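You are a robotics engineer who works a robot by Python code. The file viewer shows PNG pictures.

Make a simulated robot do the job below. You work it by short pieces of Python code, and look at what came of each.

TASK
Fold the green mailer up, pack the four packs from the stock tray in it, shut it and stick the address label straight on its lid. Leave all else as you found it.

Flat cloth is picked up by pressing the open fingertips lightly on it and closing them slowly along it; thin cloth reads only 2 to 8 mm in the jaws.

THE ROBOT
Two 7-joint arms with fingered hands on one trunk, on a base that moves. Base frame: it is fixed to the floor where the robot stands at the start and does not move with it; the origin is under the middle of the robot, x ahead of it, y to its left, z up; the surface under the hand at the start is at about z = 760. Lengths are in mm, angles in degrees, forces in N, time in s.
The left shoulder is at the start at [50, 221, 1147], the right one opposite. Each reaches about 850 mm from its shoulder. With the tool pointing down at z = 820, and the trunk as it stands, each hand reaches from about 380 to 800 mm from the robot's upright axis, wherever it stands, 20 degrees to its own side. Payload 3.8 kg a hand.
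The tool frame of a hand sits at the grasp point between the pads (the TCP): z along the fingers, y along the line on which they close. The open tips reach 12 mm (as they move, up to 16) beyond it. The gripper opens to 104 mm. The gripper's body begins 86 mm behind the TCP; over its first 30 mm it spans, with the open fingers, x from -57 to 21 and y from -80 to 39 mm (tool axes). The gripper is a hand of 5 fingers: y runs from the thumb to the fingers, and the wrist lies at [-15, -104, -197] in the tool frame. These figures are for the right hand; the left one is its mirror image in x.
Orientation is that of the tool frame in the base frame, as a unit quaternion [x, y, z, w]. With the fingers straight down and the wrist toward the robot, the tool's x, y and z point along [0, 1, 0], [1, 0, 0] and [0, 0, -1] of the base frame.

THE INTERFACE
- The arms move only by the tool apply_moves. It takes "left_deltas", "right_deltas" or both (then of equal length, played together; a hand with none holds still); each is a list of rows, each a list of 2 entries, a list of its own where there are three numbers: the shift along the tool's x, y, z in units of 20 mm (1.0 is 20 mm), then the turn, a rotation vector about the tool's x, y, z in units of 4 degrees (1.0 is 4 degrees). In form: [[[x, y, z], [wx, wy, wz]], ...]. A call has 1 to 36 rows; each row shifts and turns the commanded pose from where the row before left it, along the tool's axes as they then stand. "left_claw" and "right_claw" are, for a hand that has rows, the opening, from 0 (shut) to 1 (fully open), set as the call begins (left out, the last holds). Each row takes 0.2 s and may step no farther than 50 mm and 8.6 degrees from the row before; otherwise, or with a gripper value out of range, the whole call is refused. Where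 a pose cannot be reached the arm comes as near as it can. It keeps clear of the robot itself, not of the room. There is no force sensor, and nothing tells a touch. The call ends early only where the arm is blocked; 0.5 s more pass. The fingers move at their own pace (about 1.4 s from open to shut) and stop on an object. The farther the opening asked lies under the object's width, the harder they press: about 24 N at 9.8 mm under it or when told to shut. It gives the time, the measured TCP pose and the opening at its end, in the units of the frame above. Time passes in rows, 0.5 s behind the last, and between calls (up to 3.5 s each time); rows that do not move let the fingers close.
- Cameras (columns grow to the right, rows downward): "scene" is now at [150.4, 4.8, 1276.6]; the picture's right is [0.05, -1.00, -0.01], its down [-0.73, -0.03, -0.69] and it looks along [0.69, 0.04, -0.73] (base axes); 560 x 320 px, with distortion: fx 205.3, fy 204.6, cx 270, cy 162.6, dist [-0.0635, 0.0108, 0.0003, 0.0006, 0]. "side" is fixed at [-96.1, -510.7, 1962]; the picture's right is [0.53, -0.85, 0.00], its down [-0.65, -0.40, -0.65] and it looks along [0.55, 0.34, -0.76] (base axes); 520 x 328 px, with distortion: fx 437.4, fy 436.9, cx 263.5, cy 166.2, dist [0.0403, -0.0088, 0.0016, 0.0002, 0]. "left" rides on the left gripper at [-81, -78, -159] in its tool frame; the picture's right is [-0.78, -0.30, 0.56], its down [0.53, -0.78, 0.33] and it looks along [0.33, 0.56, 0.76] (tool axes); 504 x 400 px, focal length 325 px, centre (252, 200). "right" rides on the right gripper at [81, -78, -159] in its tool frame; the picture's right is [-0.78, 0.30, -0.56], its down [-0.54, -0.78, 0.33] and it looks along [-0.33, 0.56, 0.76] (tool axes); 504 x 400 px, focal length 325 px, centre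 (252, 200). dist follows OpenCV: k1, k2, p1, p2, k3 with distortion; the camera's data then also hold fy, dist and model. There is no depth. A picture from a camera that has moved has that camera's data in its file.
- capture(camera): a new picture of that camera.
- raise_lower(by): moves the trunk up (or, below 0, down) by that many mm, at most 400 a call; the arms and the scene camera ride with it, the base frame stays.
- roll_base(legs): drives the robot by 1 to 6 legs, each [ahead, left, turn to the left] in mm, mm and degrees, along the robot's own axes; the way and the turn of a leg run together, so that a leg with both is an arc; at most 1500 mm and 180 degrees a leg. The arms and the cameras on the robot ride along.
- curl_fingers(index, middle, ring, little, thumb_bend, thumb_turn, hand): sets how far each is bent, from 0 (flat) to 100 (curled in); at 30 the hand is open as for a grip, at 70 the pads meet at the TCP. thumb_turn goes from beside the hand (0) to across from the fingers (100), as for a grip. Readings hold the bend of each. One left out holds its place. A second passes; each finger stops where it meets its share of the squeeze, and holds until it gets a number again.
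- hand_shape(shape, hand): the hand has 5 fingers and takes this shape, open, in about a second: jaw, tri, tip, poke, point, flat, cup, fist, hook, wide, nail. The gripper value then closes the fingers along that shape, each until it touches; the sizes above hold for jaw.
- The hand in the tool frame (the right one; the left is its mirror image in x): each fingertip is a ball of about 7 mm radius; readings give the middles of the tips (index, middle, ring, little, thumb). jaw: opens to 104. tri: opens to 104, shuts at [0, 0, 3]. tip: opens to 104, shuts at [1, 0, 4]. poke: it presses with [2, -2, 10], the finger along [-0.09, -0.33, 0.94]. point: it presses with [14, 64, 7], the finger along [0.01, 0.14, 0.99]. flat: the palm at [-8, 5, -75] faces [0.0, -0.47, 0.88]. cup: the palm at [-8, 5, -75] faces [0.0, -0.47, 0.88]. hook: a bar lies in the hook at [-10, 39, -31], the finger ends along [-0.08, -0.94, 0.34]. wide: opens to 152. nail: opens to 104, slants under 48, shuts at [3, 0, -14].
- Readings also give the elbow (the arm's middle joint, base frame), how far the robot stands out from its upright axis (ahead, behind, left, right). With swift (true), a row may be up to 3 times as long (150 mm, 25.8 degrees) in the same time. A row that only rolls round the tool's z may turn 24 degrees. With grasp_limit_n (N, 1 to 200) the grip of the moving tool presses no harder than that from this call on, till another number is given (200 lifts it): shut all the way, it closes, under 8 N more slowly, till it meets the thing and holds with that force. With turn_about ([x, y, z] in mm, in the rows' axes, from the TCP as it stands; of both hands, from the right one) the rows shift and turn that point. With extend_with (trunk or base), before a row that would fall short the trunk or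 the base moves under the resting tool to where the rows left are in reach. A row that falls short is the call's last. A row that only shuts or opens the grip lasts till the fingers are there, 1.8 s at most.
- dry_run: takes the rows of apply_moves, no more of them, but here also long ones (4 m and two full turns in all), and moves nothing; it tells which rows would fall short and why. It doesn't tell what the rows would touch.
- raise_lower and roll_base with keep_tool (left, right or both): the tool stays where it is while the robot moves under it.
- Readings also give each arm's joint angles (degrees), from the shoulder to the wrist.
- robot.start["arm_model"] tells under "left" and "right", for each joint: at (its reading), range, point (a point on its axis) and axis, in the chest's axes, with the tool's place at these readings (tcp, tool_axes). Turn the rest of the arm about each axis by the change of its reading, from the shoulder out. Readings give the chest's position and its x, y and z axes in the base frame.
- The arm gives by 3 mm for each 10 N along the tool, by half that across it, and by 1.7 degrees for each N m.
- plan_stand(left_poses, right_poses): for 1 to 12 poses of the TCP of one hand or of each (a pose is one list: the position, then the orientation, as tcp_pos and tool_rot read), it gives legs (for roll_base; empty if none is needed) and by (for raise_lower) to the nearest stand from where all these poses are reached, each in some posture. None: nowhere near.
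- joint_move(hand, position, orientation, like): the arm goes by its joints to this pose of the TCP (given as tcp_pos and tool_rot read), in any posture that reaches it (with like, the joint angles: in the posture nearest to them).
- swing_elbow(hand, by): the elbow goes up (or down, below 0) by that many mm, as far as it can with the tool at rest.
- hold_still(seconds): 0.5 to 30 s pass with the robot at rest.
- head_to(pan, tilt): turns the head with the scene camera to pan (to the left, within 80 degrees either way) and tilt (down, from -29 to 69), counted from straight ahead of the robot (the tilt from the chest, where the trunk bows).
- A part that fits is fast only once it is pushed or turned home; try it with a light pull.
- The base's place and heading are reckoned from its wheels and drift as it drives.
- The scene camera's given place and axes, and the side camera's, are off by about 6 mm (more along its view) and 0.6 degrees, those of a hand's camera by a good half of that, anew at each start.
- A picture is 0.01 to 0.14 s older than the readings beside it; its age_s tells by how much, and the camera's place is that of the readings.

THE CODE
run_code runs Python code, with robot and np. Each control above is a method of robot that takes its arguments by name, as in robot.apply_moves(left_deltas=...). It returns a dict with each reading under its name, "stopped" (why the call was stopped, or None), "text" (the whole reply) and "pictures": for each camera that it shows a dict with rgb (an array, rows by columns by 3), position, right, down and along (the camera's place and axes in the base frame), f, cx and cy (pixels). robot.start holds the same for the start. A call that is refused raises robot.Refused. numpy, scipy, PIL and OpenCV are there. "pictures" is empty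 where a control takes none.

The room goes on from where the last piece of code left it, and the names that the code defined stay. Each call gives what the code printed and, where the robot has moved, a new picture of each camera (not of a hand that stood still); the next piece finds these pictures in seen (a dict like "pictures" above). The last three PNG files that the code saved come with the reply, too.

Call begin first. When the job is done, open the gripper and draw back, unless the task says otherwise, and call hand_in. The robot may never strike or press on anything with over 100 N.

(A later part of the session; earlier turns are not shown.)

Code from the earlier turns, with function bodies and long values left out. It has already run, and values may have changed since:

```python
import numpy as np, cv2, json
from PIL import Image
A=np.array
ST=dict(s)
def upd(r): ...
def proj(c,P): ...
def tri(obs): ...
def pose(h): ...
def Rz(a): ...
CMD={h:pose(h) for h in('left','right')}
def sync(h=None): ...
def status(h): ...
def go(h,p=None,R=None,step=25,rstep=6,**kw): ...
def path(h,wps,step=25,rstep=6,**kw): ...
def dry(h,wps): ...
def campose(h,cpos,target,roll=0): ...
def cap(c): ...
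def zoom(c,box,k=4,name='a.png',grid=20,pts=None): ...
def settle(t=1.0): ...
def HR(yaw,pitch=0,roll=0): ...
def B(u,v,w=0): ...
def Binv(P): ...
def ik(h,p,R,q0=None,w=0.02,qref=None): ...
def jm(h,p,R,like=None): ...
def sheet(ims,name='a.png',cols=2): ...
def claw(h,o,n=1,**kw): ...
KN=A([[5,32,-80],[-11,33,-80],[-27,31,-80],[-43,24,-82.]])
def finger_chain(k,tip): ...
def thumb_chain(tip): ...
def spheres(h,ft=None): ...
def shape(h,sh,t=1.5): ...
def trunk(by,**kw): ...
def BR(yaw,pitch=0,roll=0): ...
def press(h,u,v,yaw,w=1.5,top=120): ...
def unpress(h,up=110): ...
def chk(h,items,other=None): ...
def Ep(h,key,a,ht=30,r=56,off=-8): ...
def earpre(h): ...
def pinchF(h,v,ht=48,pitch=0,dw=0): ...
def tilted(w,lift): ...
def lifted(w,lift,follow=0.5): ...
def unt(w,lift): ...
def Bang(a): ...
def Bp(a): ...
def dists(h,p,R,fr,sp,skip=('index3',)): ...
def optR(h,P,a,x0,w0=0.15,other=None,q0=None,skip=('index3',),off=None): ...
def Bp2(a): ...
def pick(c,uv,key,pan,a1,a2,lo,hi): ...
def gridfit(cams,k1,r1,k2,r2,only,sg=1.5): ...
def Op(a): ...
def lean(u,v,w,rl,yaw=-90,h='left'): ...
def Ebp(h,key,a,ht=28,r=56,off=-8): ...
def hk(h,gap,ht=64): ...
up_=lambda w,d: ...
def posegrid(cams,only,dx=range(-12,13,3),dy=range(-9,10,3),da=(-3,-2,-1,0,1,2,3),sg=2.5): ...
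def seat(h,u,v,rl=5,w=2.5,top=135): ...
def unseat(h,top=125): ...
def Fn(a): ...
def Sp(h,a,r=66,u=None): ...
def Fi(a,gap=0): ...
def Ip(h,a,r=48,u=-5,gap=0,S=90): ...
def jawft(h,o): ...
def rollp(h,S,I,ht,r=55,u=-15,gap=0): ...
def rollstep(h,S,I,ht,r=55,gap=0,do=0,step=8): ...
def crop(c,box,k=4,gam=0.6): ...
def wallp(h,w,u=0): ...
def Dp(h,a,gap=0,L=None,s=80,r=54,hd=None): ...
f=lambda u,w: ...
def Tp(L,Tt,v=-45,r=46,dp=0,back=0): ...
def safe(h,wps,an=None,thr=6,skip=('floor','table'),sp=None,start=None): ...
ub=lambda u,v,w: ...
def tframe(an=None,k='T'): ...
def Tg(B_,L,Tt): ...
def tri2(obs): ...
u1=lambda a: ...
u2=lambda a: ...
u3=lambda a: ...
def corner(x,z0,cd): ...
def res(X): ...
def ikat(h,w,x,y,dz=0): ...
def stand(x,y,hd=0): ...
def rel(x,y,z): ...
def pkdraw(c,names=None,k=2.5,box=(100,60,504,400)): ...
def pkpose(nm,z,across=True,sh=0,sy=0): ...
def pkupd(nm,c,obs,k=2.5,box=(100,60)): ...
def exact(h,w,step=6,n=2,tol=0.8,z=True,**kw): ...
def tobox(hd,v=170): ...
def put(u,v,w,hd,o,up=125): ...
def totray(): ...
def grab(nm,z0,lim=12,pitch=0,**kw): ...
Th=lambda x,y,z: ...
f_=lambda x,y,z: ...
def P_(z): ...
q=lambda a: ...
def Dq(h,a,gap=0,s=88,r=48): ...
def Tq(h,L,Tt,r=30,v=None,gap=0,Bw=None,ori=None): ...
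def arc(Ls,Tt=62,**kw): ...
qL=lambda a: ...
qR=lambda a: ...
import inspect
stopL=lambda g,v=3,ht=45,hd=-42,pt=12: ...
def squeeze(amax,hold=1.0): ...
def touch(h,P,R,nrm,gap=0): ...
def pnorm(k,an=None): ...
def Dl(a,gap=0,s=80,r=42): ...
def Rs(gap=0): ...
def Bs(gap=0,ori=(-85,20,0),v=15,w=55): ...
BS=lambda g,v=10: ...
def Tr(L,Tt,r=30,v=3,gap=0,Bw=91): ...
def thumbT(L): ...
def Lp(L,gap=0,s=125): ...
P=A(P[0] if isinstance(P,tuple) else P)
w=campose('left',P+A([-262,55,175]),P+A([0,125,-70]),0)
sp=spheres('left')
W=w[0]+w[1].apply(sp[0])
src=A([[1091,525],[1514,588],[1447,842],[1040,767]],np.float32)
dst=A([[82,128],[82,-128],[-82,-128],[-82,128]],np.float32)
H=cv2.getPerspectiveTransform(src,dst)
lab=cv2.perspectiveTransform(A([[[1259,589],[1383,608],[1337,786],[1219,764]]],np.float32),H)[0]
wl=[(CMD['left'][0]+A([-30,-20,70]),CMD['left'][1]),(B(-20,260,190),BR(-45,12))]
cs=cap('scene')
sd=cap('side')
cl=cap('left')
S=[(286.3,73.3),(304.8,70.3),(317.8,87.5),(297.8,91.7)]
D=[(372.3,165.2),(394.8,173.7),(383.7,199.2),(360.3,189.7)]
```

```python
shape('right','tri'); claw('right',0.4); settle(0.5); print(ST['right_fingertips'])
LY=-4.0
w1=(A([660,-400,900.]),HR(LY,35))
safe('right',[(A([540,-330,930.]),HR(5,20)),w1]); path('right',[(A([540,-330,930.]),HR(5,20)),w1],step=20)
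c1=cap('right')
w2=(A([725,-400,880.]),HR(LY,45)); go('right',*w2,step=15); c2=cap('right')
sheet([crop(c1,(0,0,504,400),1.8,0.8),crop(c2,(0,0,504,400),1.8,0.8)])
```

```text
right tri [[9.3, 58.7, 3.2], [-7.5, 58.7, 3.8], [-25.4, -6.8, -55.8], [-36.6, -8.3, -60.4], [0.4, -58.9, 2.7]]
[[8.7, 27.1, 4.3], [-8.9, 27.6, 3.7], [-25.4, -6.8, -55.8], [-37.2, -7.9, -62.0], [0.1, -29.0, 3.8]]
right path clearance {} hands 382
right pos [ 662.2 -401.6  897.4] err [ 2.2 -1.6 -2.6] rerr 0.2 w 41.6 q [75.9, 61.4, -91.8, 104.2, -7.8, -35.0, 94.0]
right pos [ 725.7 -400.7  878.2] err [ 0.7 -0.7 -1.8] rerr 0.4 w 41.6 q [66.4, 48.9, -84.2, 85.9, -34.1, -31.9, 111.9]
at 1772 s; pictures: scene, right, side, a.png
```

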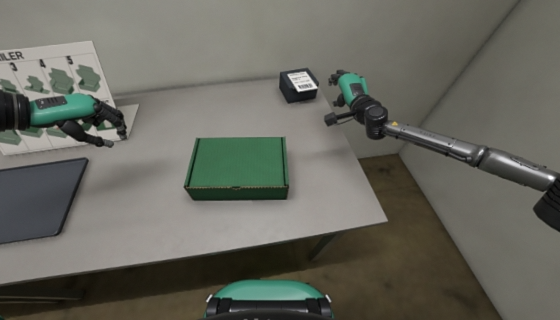

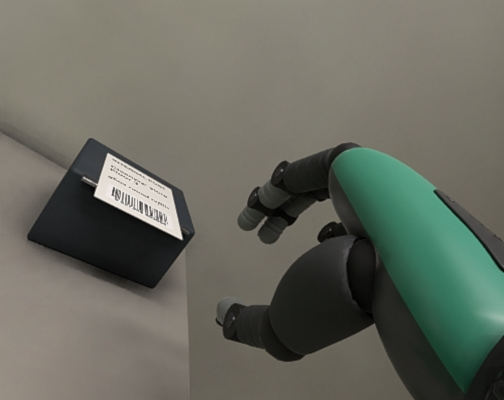

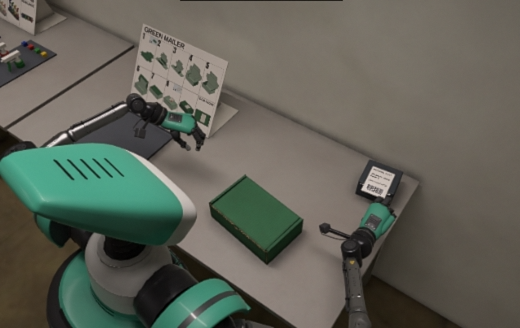

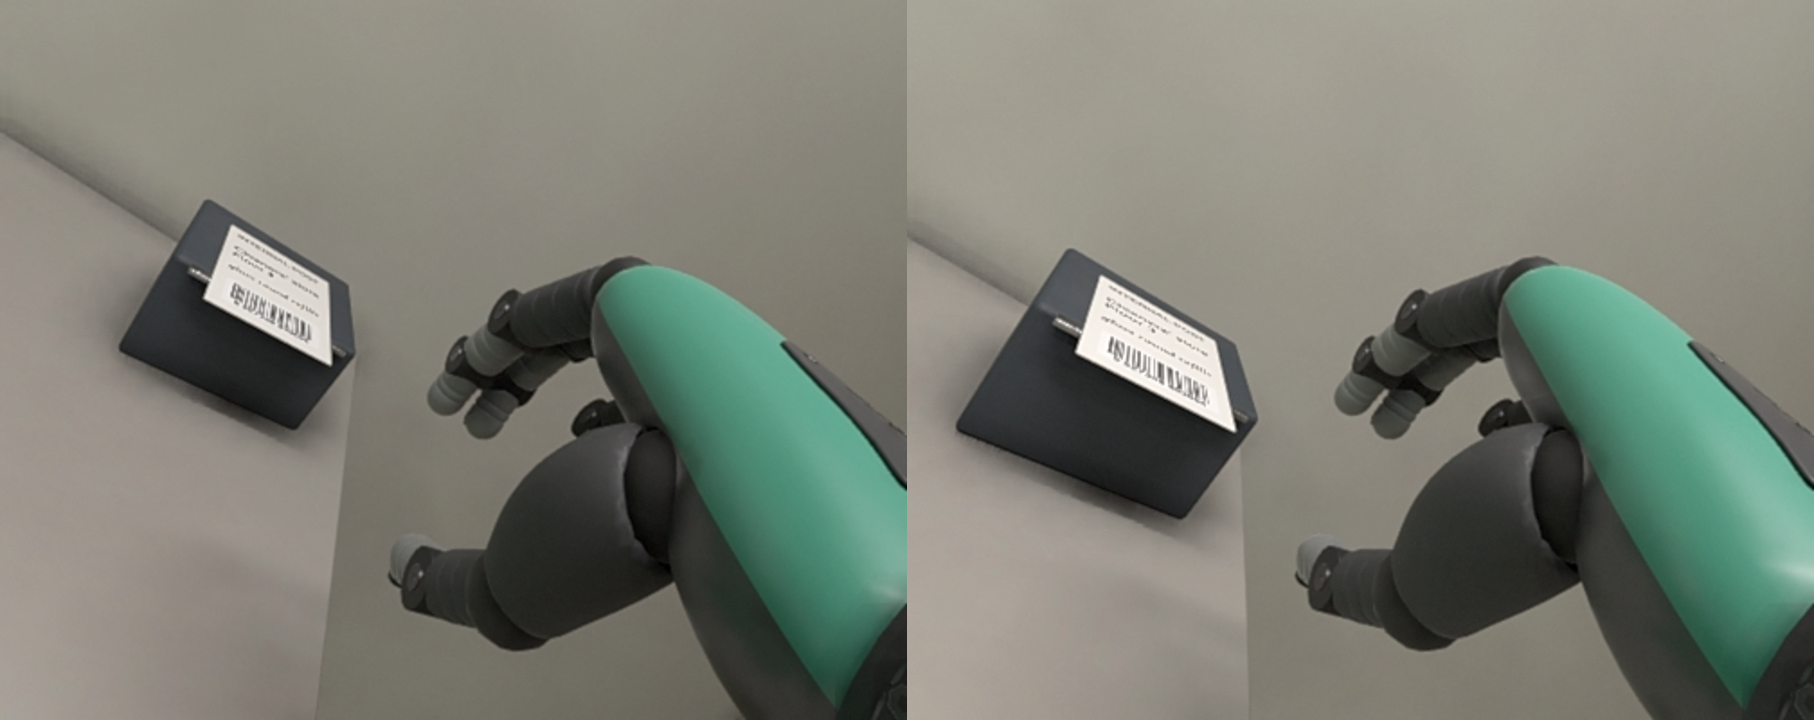

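```python
w3=(A([790,-395,935.]),HR(LY,5)); go('right',*w3,step=15); c3=cap('right')
w4=(A([745,-372,845.]),HR(LY,58)); path('right',[(A([735,-380,900.]),HR(LY,40)),w4],step=15); c4=cap('right')
def labcorners(c,seed=None,thr=None):
    "sub-pixel corners of the bright label: far-left, far-right, near-right, near-left"
    g=cv2.cvtColor(c['rgb'],cv2.COLOR_RGB2GRAY); uv=proj(c,A(seed)); m=np.zeros(g.shape,np.uint8); cv2.fillConvexPoly(m,np.int32(uv),1); m=cv2.dilate(m,np.ones((31,31),np.uint8))
    thr=thr or 0.8*np.percentile(g[m>0],90)
    b=((g>thr)&(m>0)).astype(np.uint8); b=cv2.morphologyEx(b,cv2.MORPH_CLOSE,np.ones((5,5),np.uint8))
    cn=max(cv2.findContours(b,cv2.RETR_EXTERNAL,cv2.CHAIN_APPROX_NONE)[0],key=cv2.contourArea); hull=cv2.convexHull(cn)
    for e in np.arange(1,12,0.5):
        ap=cv2.approxPolyDP(hull,e,True)[:,0].astype(float)
        if len(ap)<=4: break
    out=[ap[np.linalg.norm(ap-u+ (uv.mean(0)-ap.mean(0)),axis=1).argmin()] for u in uv]
    return A(out)
seed=A([[925,-308,838],[930,-384,838],[810,-393,838],[805,-317,838.]])
V=[c1,c2,c3,c4]; K=[labcorners(c,seed) for c in V]
LC=[]
for i in range(4):
    p,e=tri([(c,k[i]) for c,k in zip(V,K)]); LC.append(p); print(p.round(1),np.round(e,1))
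LC=A(LC); ims=[]
for c,k in zip(V,K):
    u,v=k.mean(0).astype(int); x0=max(0,u-90); y0=max(0,v-80); ims.append(zoom(c,(x0,y0,x0+180,y0+160),4.5,None,20,LC))
sheet(ims)
```

```text
right pos [ 793.5 -395.4  933.4] err [ 3.5 -0.4 -1.6] rerr 0.1 w 41.6 q [101.1, 21.0, -111.7, 43.2, 95.0, -38.5, 18.6]
right pos [ 748.  -370.4  844.3] err [ 3.   1.6 -0.7] rerr 0.4 w 41.6 q [62.8, 37.3, -89.7, 70.8, -64.2, -43.8, 140.0]
[ 919.7 -304.5  833.7] [0.4 1.5 0.6 1. ]
[ 925.7 -378.5  834.5] [0.4 0.8 0.5 1.1]
[ 813.8 -388.3  835. ] [0.3 1.2 0.5 1.1]
[ 806.5 -310.8  834.9] [ 3.6  4.8  4.2 13.9]
at 1776 s; pictures: scene, right, side, a.png
```

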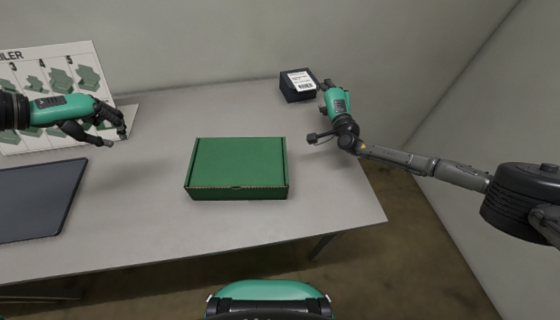

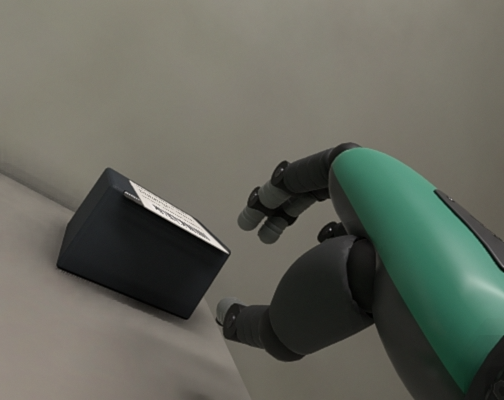

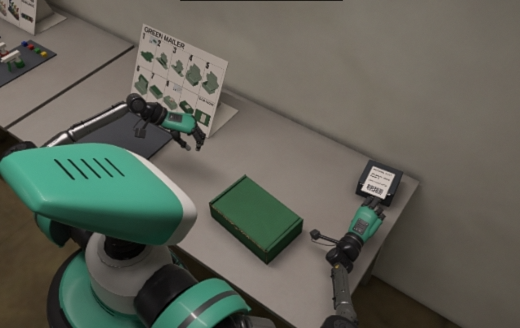

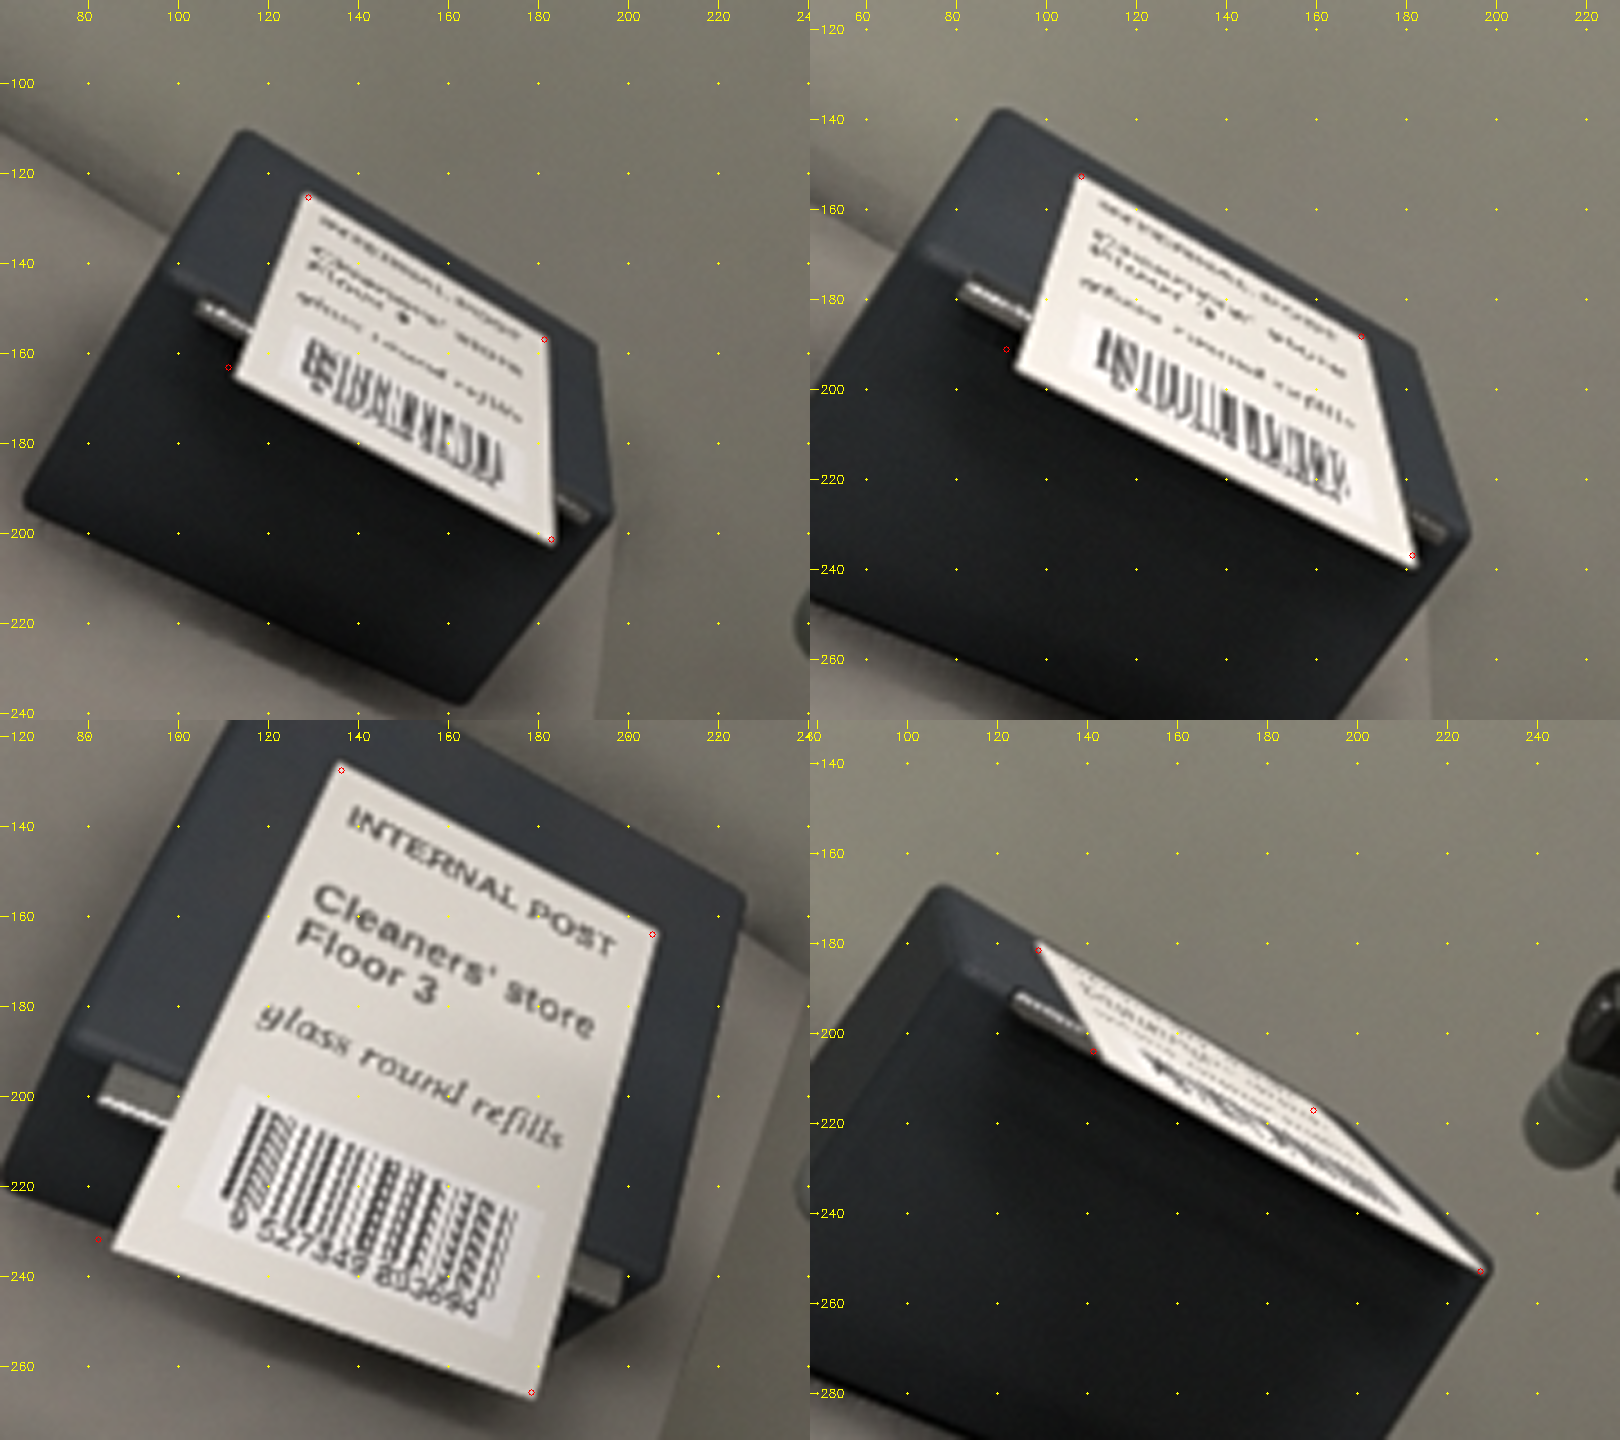

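```python
K=[[(127.8,124.0),(182.3,156.5),(184.3,203.3),(112,165.5)],[(106.8,151.7),(171.3,187.7),(182.6,239.5),(92.8,195.7)],[(135.5,125.7),(206.8,163),(179.7,267.5),(84.8,233.7)],[(128.2,179),(191.5,215.5),(229,254),(143.5,205.5)]]
LC=[]
for i in range(4):
    p,e=tri([(c,k[i]) for c,k in zip(V,K)]); LC.append(p); print(p.round(1),np.round(e,1))
LC=A(LC)
print('bar',tri([(c1,(104,152.5)),(c2,(80.8,180)),(c3,(82,201.5)),(c4,(122.5,194.5))]),tri([(c1,(191,197.5)),(c2,(188.5,234)),(c3,(197.7,246.7))]))
print('foot',tri([(c1,(65.5,194)),(c2,(27.5,239)),(c4,(56.5,266.5))]),tri([(c1,(163,238.5)),(c2,(154,288.5)),(c4,(188,319.5))]))
ax=(LC[0]+LC[1]-LC[2]-LC[3])/2; print('len',np.linalg.norm(ax),'yaw',np.degrees(np.arctan2(ax[1],ax[0])),'width',np.linalg.norm(LC[0]-LC[1]),np.linalg.norm(LC[3]-LC[2]))
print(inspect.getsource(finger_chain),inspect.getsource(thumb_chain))
ft=A([[8.7,7,4.3],[-8.9,7,3.7],[0,-8,3.8]]); print(finger_chain(KN[0],ft[0]),thumb_chain(ft[2]))
```

```text
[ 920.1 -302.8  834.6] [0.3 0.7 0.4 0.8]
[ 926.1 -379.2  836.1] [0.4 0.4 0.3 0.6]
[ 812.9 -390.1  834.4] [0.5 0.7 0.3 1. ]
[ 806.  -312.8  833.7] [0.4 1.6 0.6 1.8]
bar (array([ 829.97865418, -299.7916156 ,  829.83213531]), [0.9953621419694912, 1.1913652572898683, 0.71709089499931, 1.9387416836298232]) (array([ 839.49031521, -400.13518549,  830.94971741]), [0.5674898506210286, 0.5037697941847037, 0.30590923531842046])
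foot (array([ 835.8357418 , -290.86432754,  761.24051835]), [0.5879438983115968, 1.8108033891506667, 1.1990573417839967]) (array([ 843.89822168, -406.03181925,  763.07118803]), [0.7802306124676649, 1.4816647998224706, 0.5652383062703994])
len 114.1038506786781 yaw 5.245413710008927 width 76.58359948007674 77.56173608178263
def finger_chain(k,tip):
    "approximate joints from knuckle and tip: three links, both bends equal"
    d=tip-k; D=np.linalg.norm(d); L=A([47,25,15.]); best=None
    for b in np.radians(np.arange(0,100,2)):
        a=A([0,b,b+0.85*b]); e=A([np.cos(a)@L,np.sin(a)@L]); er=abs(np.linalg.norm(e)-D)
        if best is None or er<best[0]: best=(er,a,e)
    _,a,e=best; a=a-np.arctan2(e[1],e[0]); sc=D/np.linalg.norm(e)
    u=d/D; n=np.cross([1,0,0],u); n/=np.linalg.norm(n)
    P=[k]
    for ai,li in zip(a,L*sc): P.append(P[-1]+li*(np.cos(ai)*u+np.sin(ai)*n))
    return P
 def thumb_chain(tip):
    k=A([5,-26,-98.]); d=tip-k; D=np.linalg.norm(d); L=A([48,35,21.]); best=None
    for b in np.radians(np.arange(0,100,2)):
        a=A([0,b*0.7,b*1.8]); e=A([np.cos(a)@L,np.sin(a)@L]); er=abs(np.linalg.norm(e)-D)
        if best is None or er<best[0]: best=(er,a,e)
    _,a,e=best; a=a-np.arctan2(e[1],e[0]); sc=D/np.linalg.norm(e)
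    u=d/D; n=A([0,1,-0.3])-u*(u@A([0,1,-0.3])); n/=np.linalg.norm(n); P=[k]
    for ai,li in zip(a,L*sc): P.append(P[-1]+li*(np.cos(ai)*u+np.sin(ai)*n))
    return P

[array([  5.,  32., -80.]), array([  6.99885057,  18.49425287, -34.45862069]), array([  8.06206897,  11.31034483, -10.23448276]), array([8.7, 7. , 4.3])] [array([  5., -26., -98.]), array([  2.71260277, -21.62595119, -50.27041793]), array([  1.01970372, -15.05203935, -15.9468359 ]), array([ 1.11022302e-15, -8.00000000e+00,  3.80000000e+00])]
at 1776 s; pictures: none, as the robot has not moved
```

```python
LY=5.25; E0=(LC[2]+LC[3])/2; E0[2]=833.5; dl=Rz(LY).apply([1,0,0])
def LG(d,dz=0,pt=64): return (E0+d*dl+A([0,0,2+dz]),HR(LY,pt))
claw('right',0.3); 
w=LG(13); sp=spheres('right'); W=w[0]+w[1].apply(sp[0]); i=(W[:,2]-sp[1]).argmin(); print(sp[2][i],(W[i,2]-sp[1][i]).round(1))
dry('right',[LG(-40),LG(13),LG(13,60),LG(-60,60)])
exact('right',LG(-30),step=12)
def tipview(c,box=(130,150,330,350),k=4.5,pts=None):
    im=zoom(c,box,k,None,20,pts); p,R=pose('right')
    for t,r in zip(A(ST['right_fingertips'])[[0,1,4]],(7,7,7)):
        P=p+R.apply(t); u,v=proj(c,P); rr=325*r/((P-c['position'])@A(c['along']))
        cv2.circle(im,(int((u-box[0]+.5)*k),int((v-box[1]+.5)*k)),int(rr*k),(0,255,255),1)
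    return im
c=cap('right'); Image.fromarray(tipview(c,pts=LC)).save('a.png')
```

```text
wrist 780.4
right hand would fall short: row 2, 3 (row 2: joint 7 at its end (1 is at the shoulder); short by 32.0 mm and 0.0 degrees; another posture of the arm reaches the last pose; with extend_with the robot looks for a place from which the rows are in reach)
right fingertips at the last pose, as now bent (base frame): [[764.0, -347.0, 912.0], [765.0, -365.0, 912.0], [701.0, -387.0, 912.0], [696.0, -398.0, 914.0], [744.0, -358.0, 873.0]]
right at [ 777.8 -354.3  835.9] off [-1.8 -0.1  0.4] cmd-off [-2.5 -0.6  1.4]
at 1781 s; pictures: scene, right, side, a.png
```

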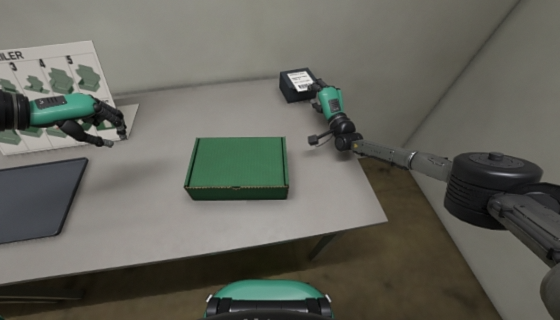

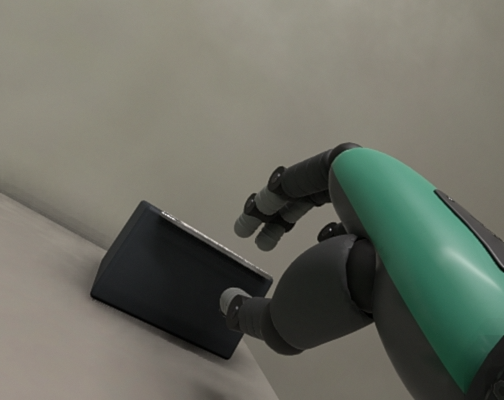

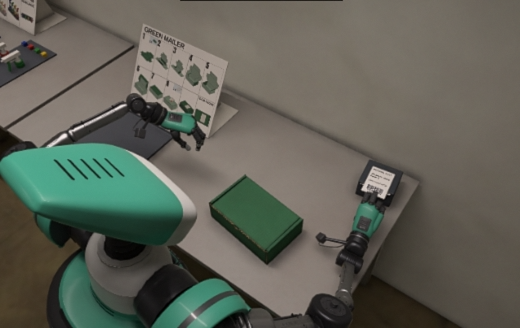

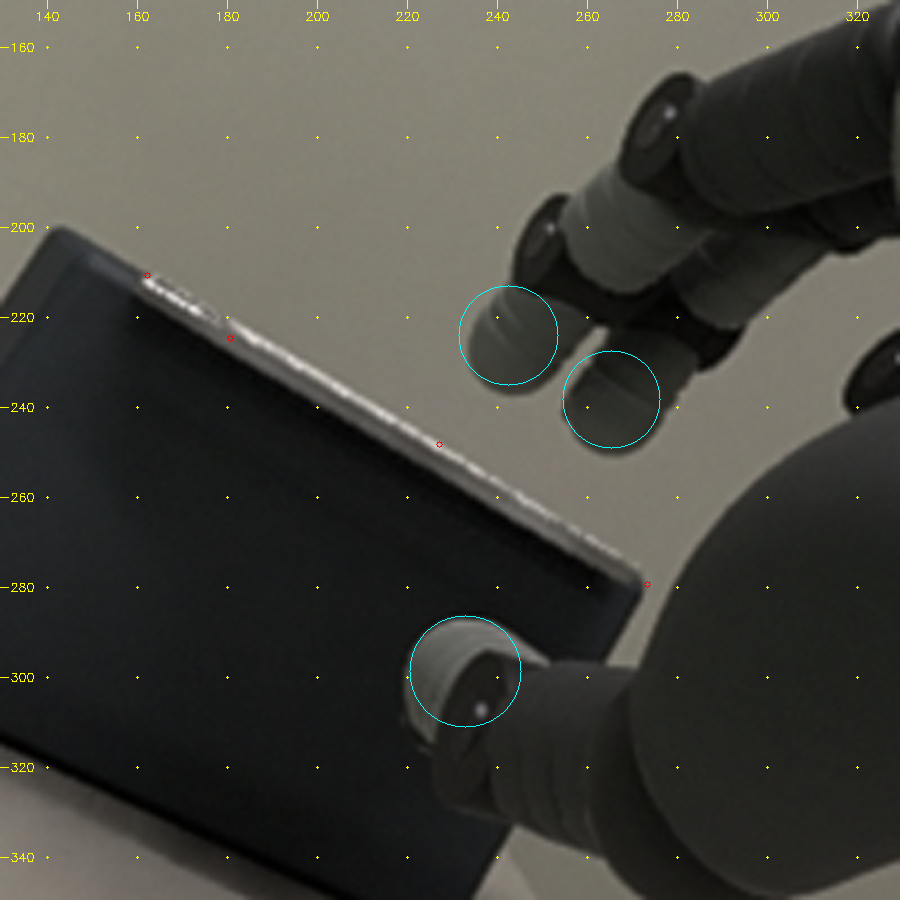

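```python
go('right',*LG(-55),step=10); print(ST['right_elbow'] if 'right_elbow' in ST else [k for k in ST])
r=upd(robot.swing_elbow(hand='right',by=-110)); sync('right'); print(r['stopped'],r['right_elbow'],r['right_joint angles'],r['right_tcp_pos'] if 'right_tcp_pos' in r else '')
d=dry('right',[LG(-40),LG(13),LG(13,60),LG(-60,60)])
```

```text
right pos [ 755.6 -356.7  834.9] err [ 0.9 -0.2 -0.6] rerr 0.4 w 29.9 q [63.6, 31.9, -95.1, 57.4, -85.5, -46.5, 164.6]
[272.7, -453.3, 1019.6]
None [233.6, -424.9, 952.1] [42.8, 26.5, -51.7, 57.4, -125.6, -30.0, 172.0] [756.7, -357.5, 833.5]
right hand would fall short: row 2, 3 (row 2: joint 7 at its end (1 is at the shoulder); short by 30.0 mm and 0.0 degrees; another posture of the arm reaches the last pose; with extend_with the robot looks for a place from which the rows are in reach)
right fingertips at the last pose, as now bent (base frame): [[762.0, -346.0, 914.0], [763.0, -364.0, 914.0], [699.0, -386.0, 914.0], [693.0, -397.0, 916.0], [742.0, -357.0, 874.0]]
at 1783 s; pictures: scene, right, side
```

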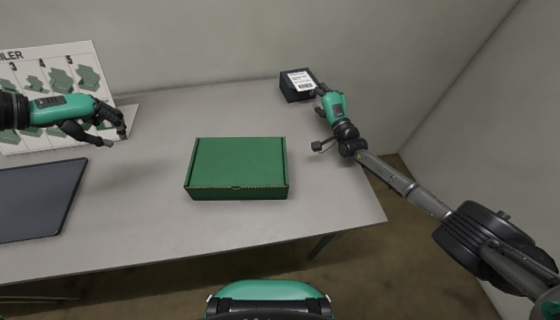

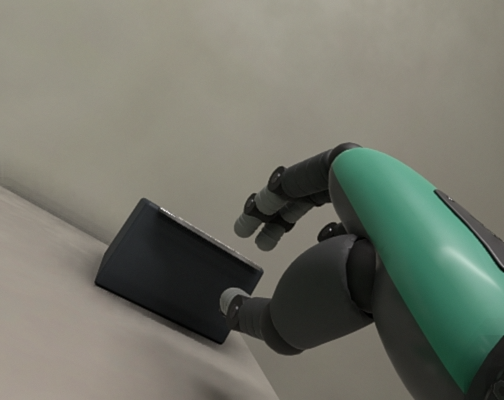

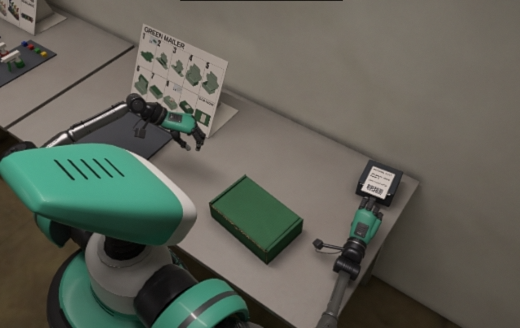

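```python
path('right',[(A([730,-375,870.]),HR(LY,42)),(A([690,-390,980.]),HR(LY,40))],step=20)
wt=(A([700,-385,985.]),HR(LY,62))
for nm,w in[('air',wt),('grasp',LG(13)),('lift',LG(0,60)),('place',(B(-45,-20,100),BR(0,64)))]:
    q_,e=ik('right',*w,q0=[35,25,-40,80,50,25,-10]); print(nm,q_.round(),round(e,1))
```

```text
right pos [ 689.5 -388.7  980.7] err [-0.5  1.3  0.7] rerr 0.4 w 29.9 q [27.7, 11.3, 1.0, 102.9, -147.7, 48.6, 162.9]
air [ 23.  28. -14.  98.  42.  -7. -10.] 0.0
grasp [ 61.   5. -56.  13.  36.  41.  15.] 0.9
lift [ 50.  21. -46.  52.  47.  22.  -4.] 0.0
place [-13.  -1. -47. 103.  59.  46. -79.] 0.0
at 1786 s; pictures: scene, right, side
```

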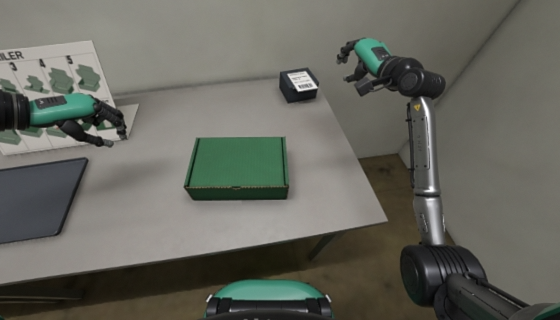

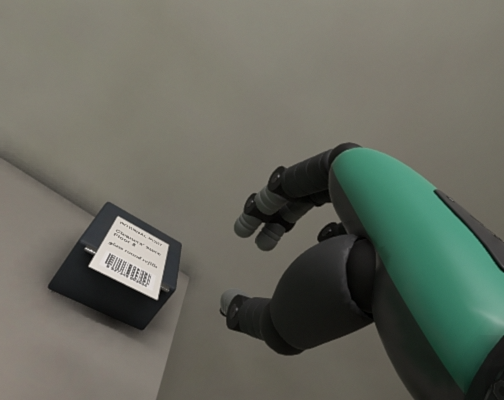

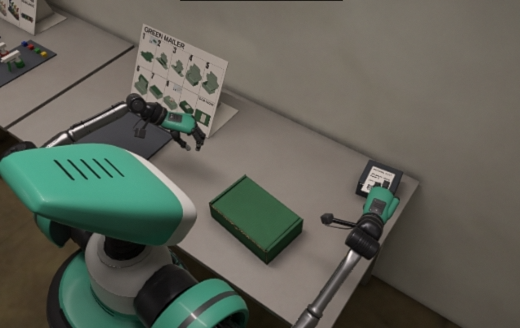

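```python
jm('right',*wt,like=[23,28,-14,98,42,-7,-10])
trunk(-70,keep_tool='both'); sync()
for nm,w in[('pre',LG(-40)),('grasp',LG(13)),('lift',LG(0,60))]:
    q_,e=ik('right',*w); print(nm,q_.round(),round(e,1))
d=dry('right',[LG(-60,40),LG(-40),LG(13),LG(13,60),LG(-60,60)]); print(ST['right_elbow'])
```

```text
ik [ 23.  28. -14.  98.  42.  -7. -10.] 0.0
right pos [ 698.8 -385.1  985.4] err [-1.2 -0.1  0.4] rerr 0.2 w 29.9 q [33.1, 45.8, -35.3, 97.6, 118.0, 13.4, -67.9]
None [118.6, -60.1, 1094.8] [0.2072, -0.0447, 0.9773] [-171.0, 286.0]
pre [ 58.  40. -67.  78.  94.  31. -34.] 0.0
grasp [ 68.  31. -76.  61.  90.  32. -23.] 0.1
lift [ 61.  36. -59.  75. 100.  21. -43.] 0.1
every row is in reach
right fingertips at the last pose, as now bent (base frame): [[762.0, -347.0, 913.0], [764.0, -365.0, 913.0], [700.0, -386.0, 913.0], [694.0, -398.0, 915.0], [742.0, -358.0, 873.0]]
[176.2, -543.7, 965.5]
at 1793 s; pictures: scene, right, side
```

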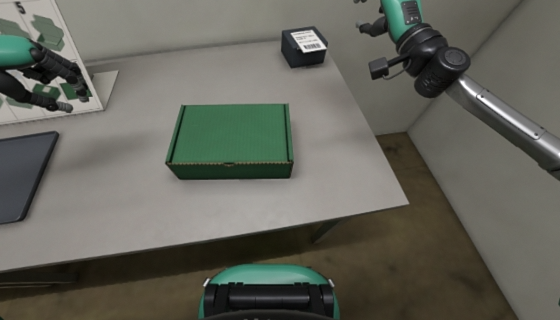

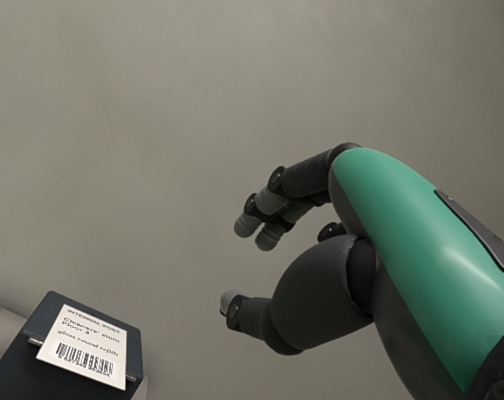

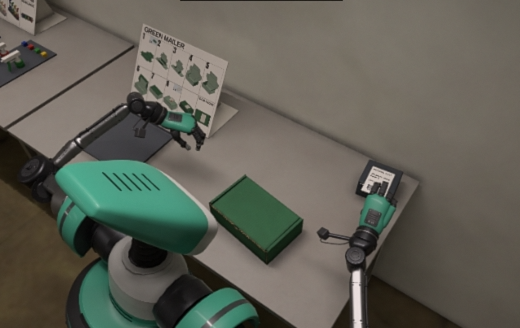

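```python
wv=(B(40,215,135),BR(-62,30)); safe('left',[wv]); go('left',*wv,step=20)
path('right',[LG(-60,45),LG(-45,15)],step=15)
cl=cap('left'); cs=cap('scene'); sd=cap('side'); c=cap('right')
u,v=proj(cl,A([720,-360,830.])); print(u,v,ST['right_elbow'])
sheet([crop(cl,(max(0,int(u)-130),max(0,int(v)-100),max(0,int(u)-130)+260,max(0,int(v)-100)+200),3.4),crop(cs,(270,10,470,170),4.2)])
```

```text
left path clearance {} hands 429
left pos [634.9 130.5 894.3] err [-1.   0.3 -0.7] rerr 0.6 w 15.8 q [3.9, 78.8, 4.5, 103.1, 139.8, -52.5, -72.4]
right pos [ 765.6 -355.9  850.5] err [ 0.9 -0.3  0. ] rerr 0.4 w 29.9 q [41.2, 32.6, -38.6, 81.9, 78.4, 14.7, -37.3]
303.4529215613413 94.84012623995588 [223.7, -456.9, 874.7]
at 1798 s; pictures: scene, right, left, side, a.png
```

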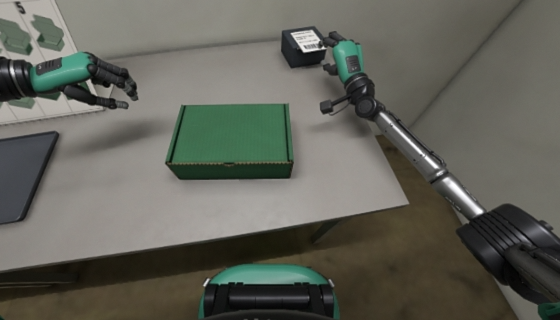

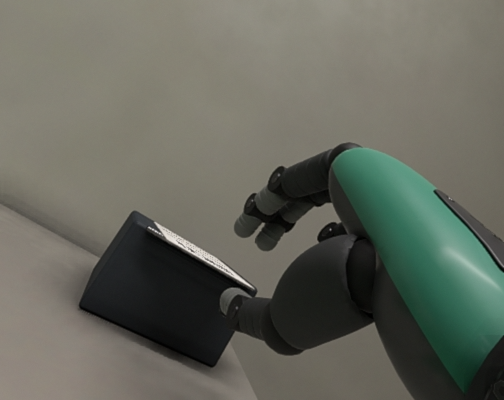

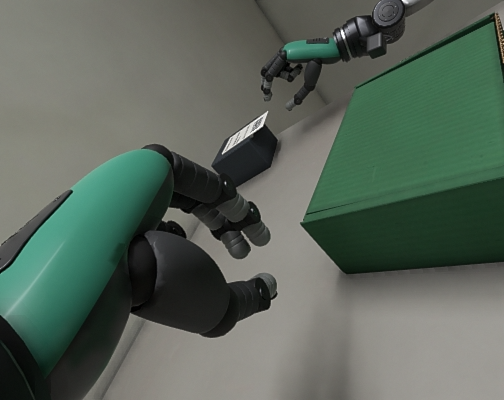

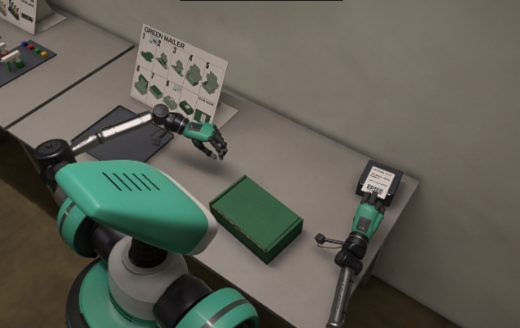

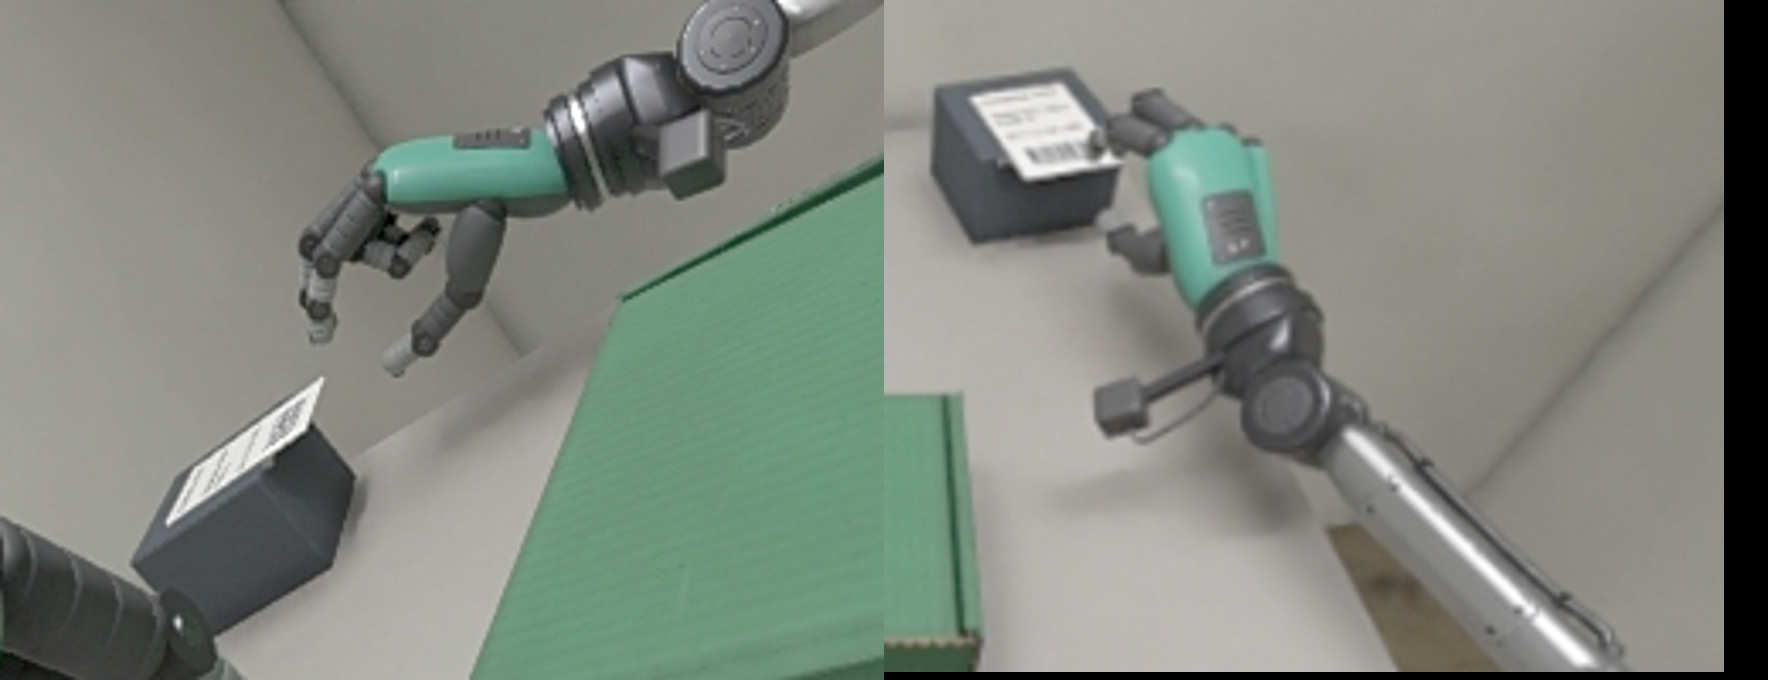

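```python
exact('right',LG(-25,1),step=6)
exact('right',LG(13,1),step=6)
c=cap('right'); cl=cap('left'); u,v=proj(cl,E0)
sheet([tipview(c,box=(170,170,330,330),k=5.5,pts=LC),crop(cl,(int(u)-50,int(v)-50,int(u)+50,int(v)+50),8.8,0.8)])
```

```text
right at [ 784.7 -354.   835.8] off [ 0.1 -0.3 -0.7] cmd-off [ 0.9  0.8 -0.4]
right at [ 822.3 -350.7  837.3] off [-0.1 -0.5  0.8] cmd-off [ 1.2 -0.7  0.9]
at 1803 s; pictures: scene, right, side, a.png
```

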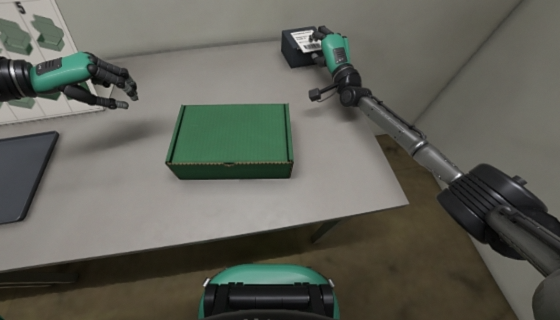

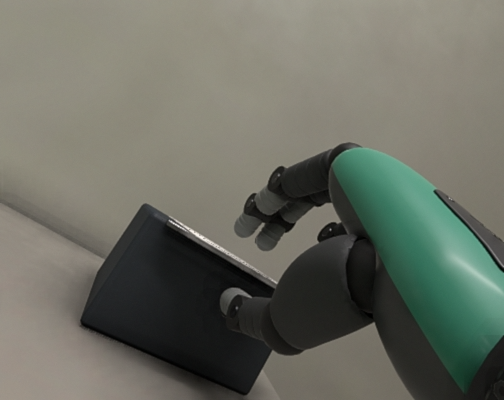

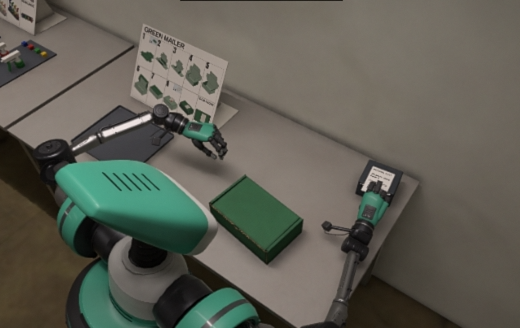

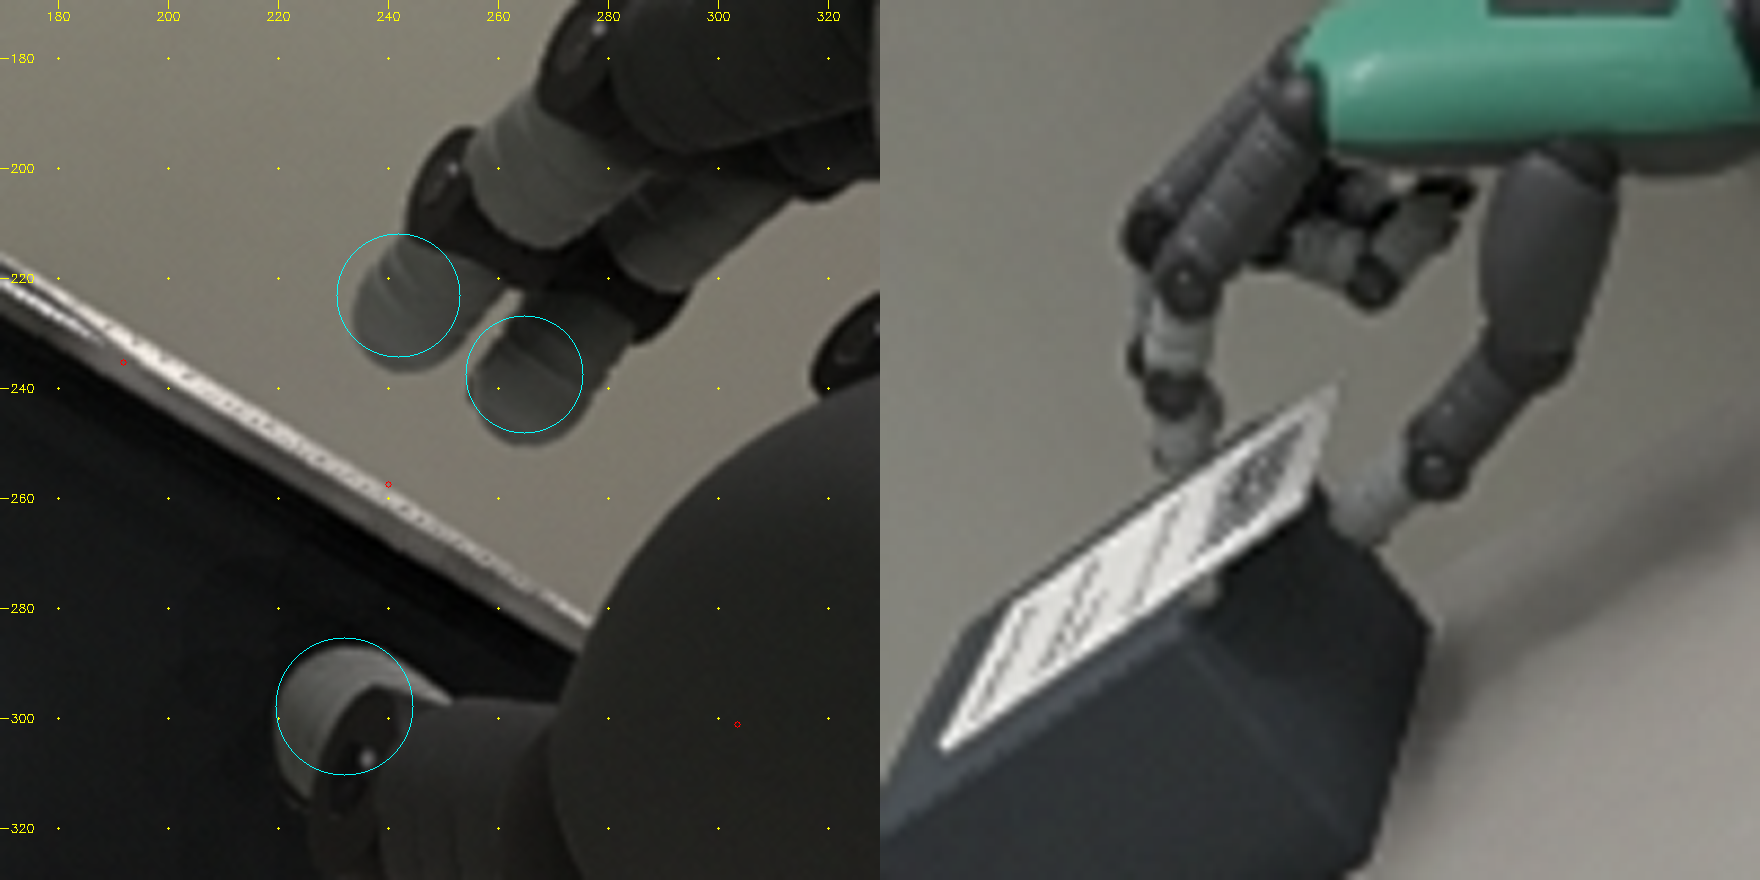

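```python
claw('right',0.08); c0=cap('right'); print(ST['right_fingertips'])
r=claw('right',0,grasp_limit_n=7); settle(1); print(ST['right_fingertips']); status('right')
c=cap('right'); cl=cap('left'); u,v=proj(cl,E0)
sheet([crop(c0,(160,170,320,330),5.5),crop(c,(160,170,320,330),5.5),crop(cl,(int(u)-50,int(v)-50,int(u)+50,int(v)+50),8.8,0.8)])
```

```text
[[8.0, 10.5, 2.4], [-9.2, 9.4, 3.6], [-25.0, -6.7, -56.5], [-36.3, -8.2, -62.7], [0.5, -9.1, 0.9]]
[[8.7, 5.6, 3.9], [-8.5, 6.7, 4.4], [-25.3, -5.8, -64.4], [-36.4, -7.3, -69.4], [0.2, -7.9, 2.8]]
right pos [ 823.3 -352.7  838.6] err [-0.3 -1.7  1.2] rerr 0.3 w 0.1 q [55.7, 26.4, -51.7, 61.6, 67.3, 21.0, -19.2]
at 1806 s; pictures: scene, right, side, a.png
```

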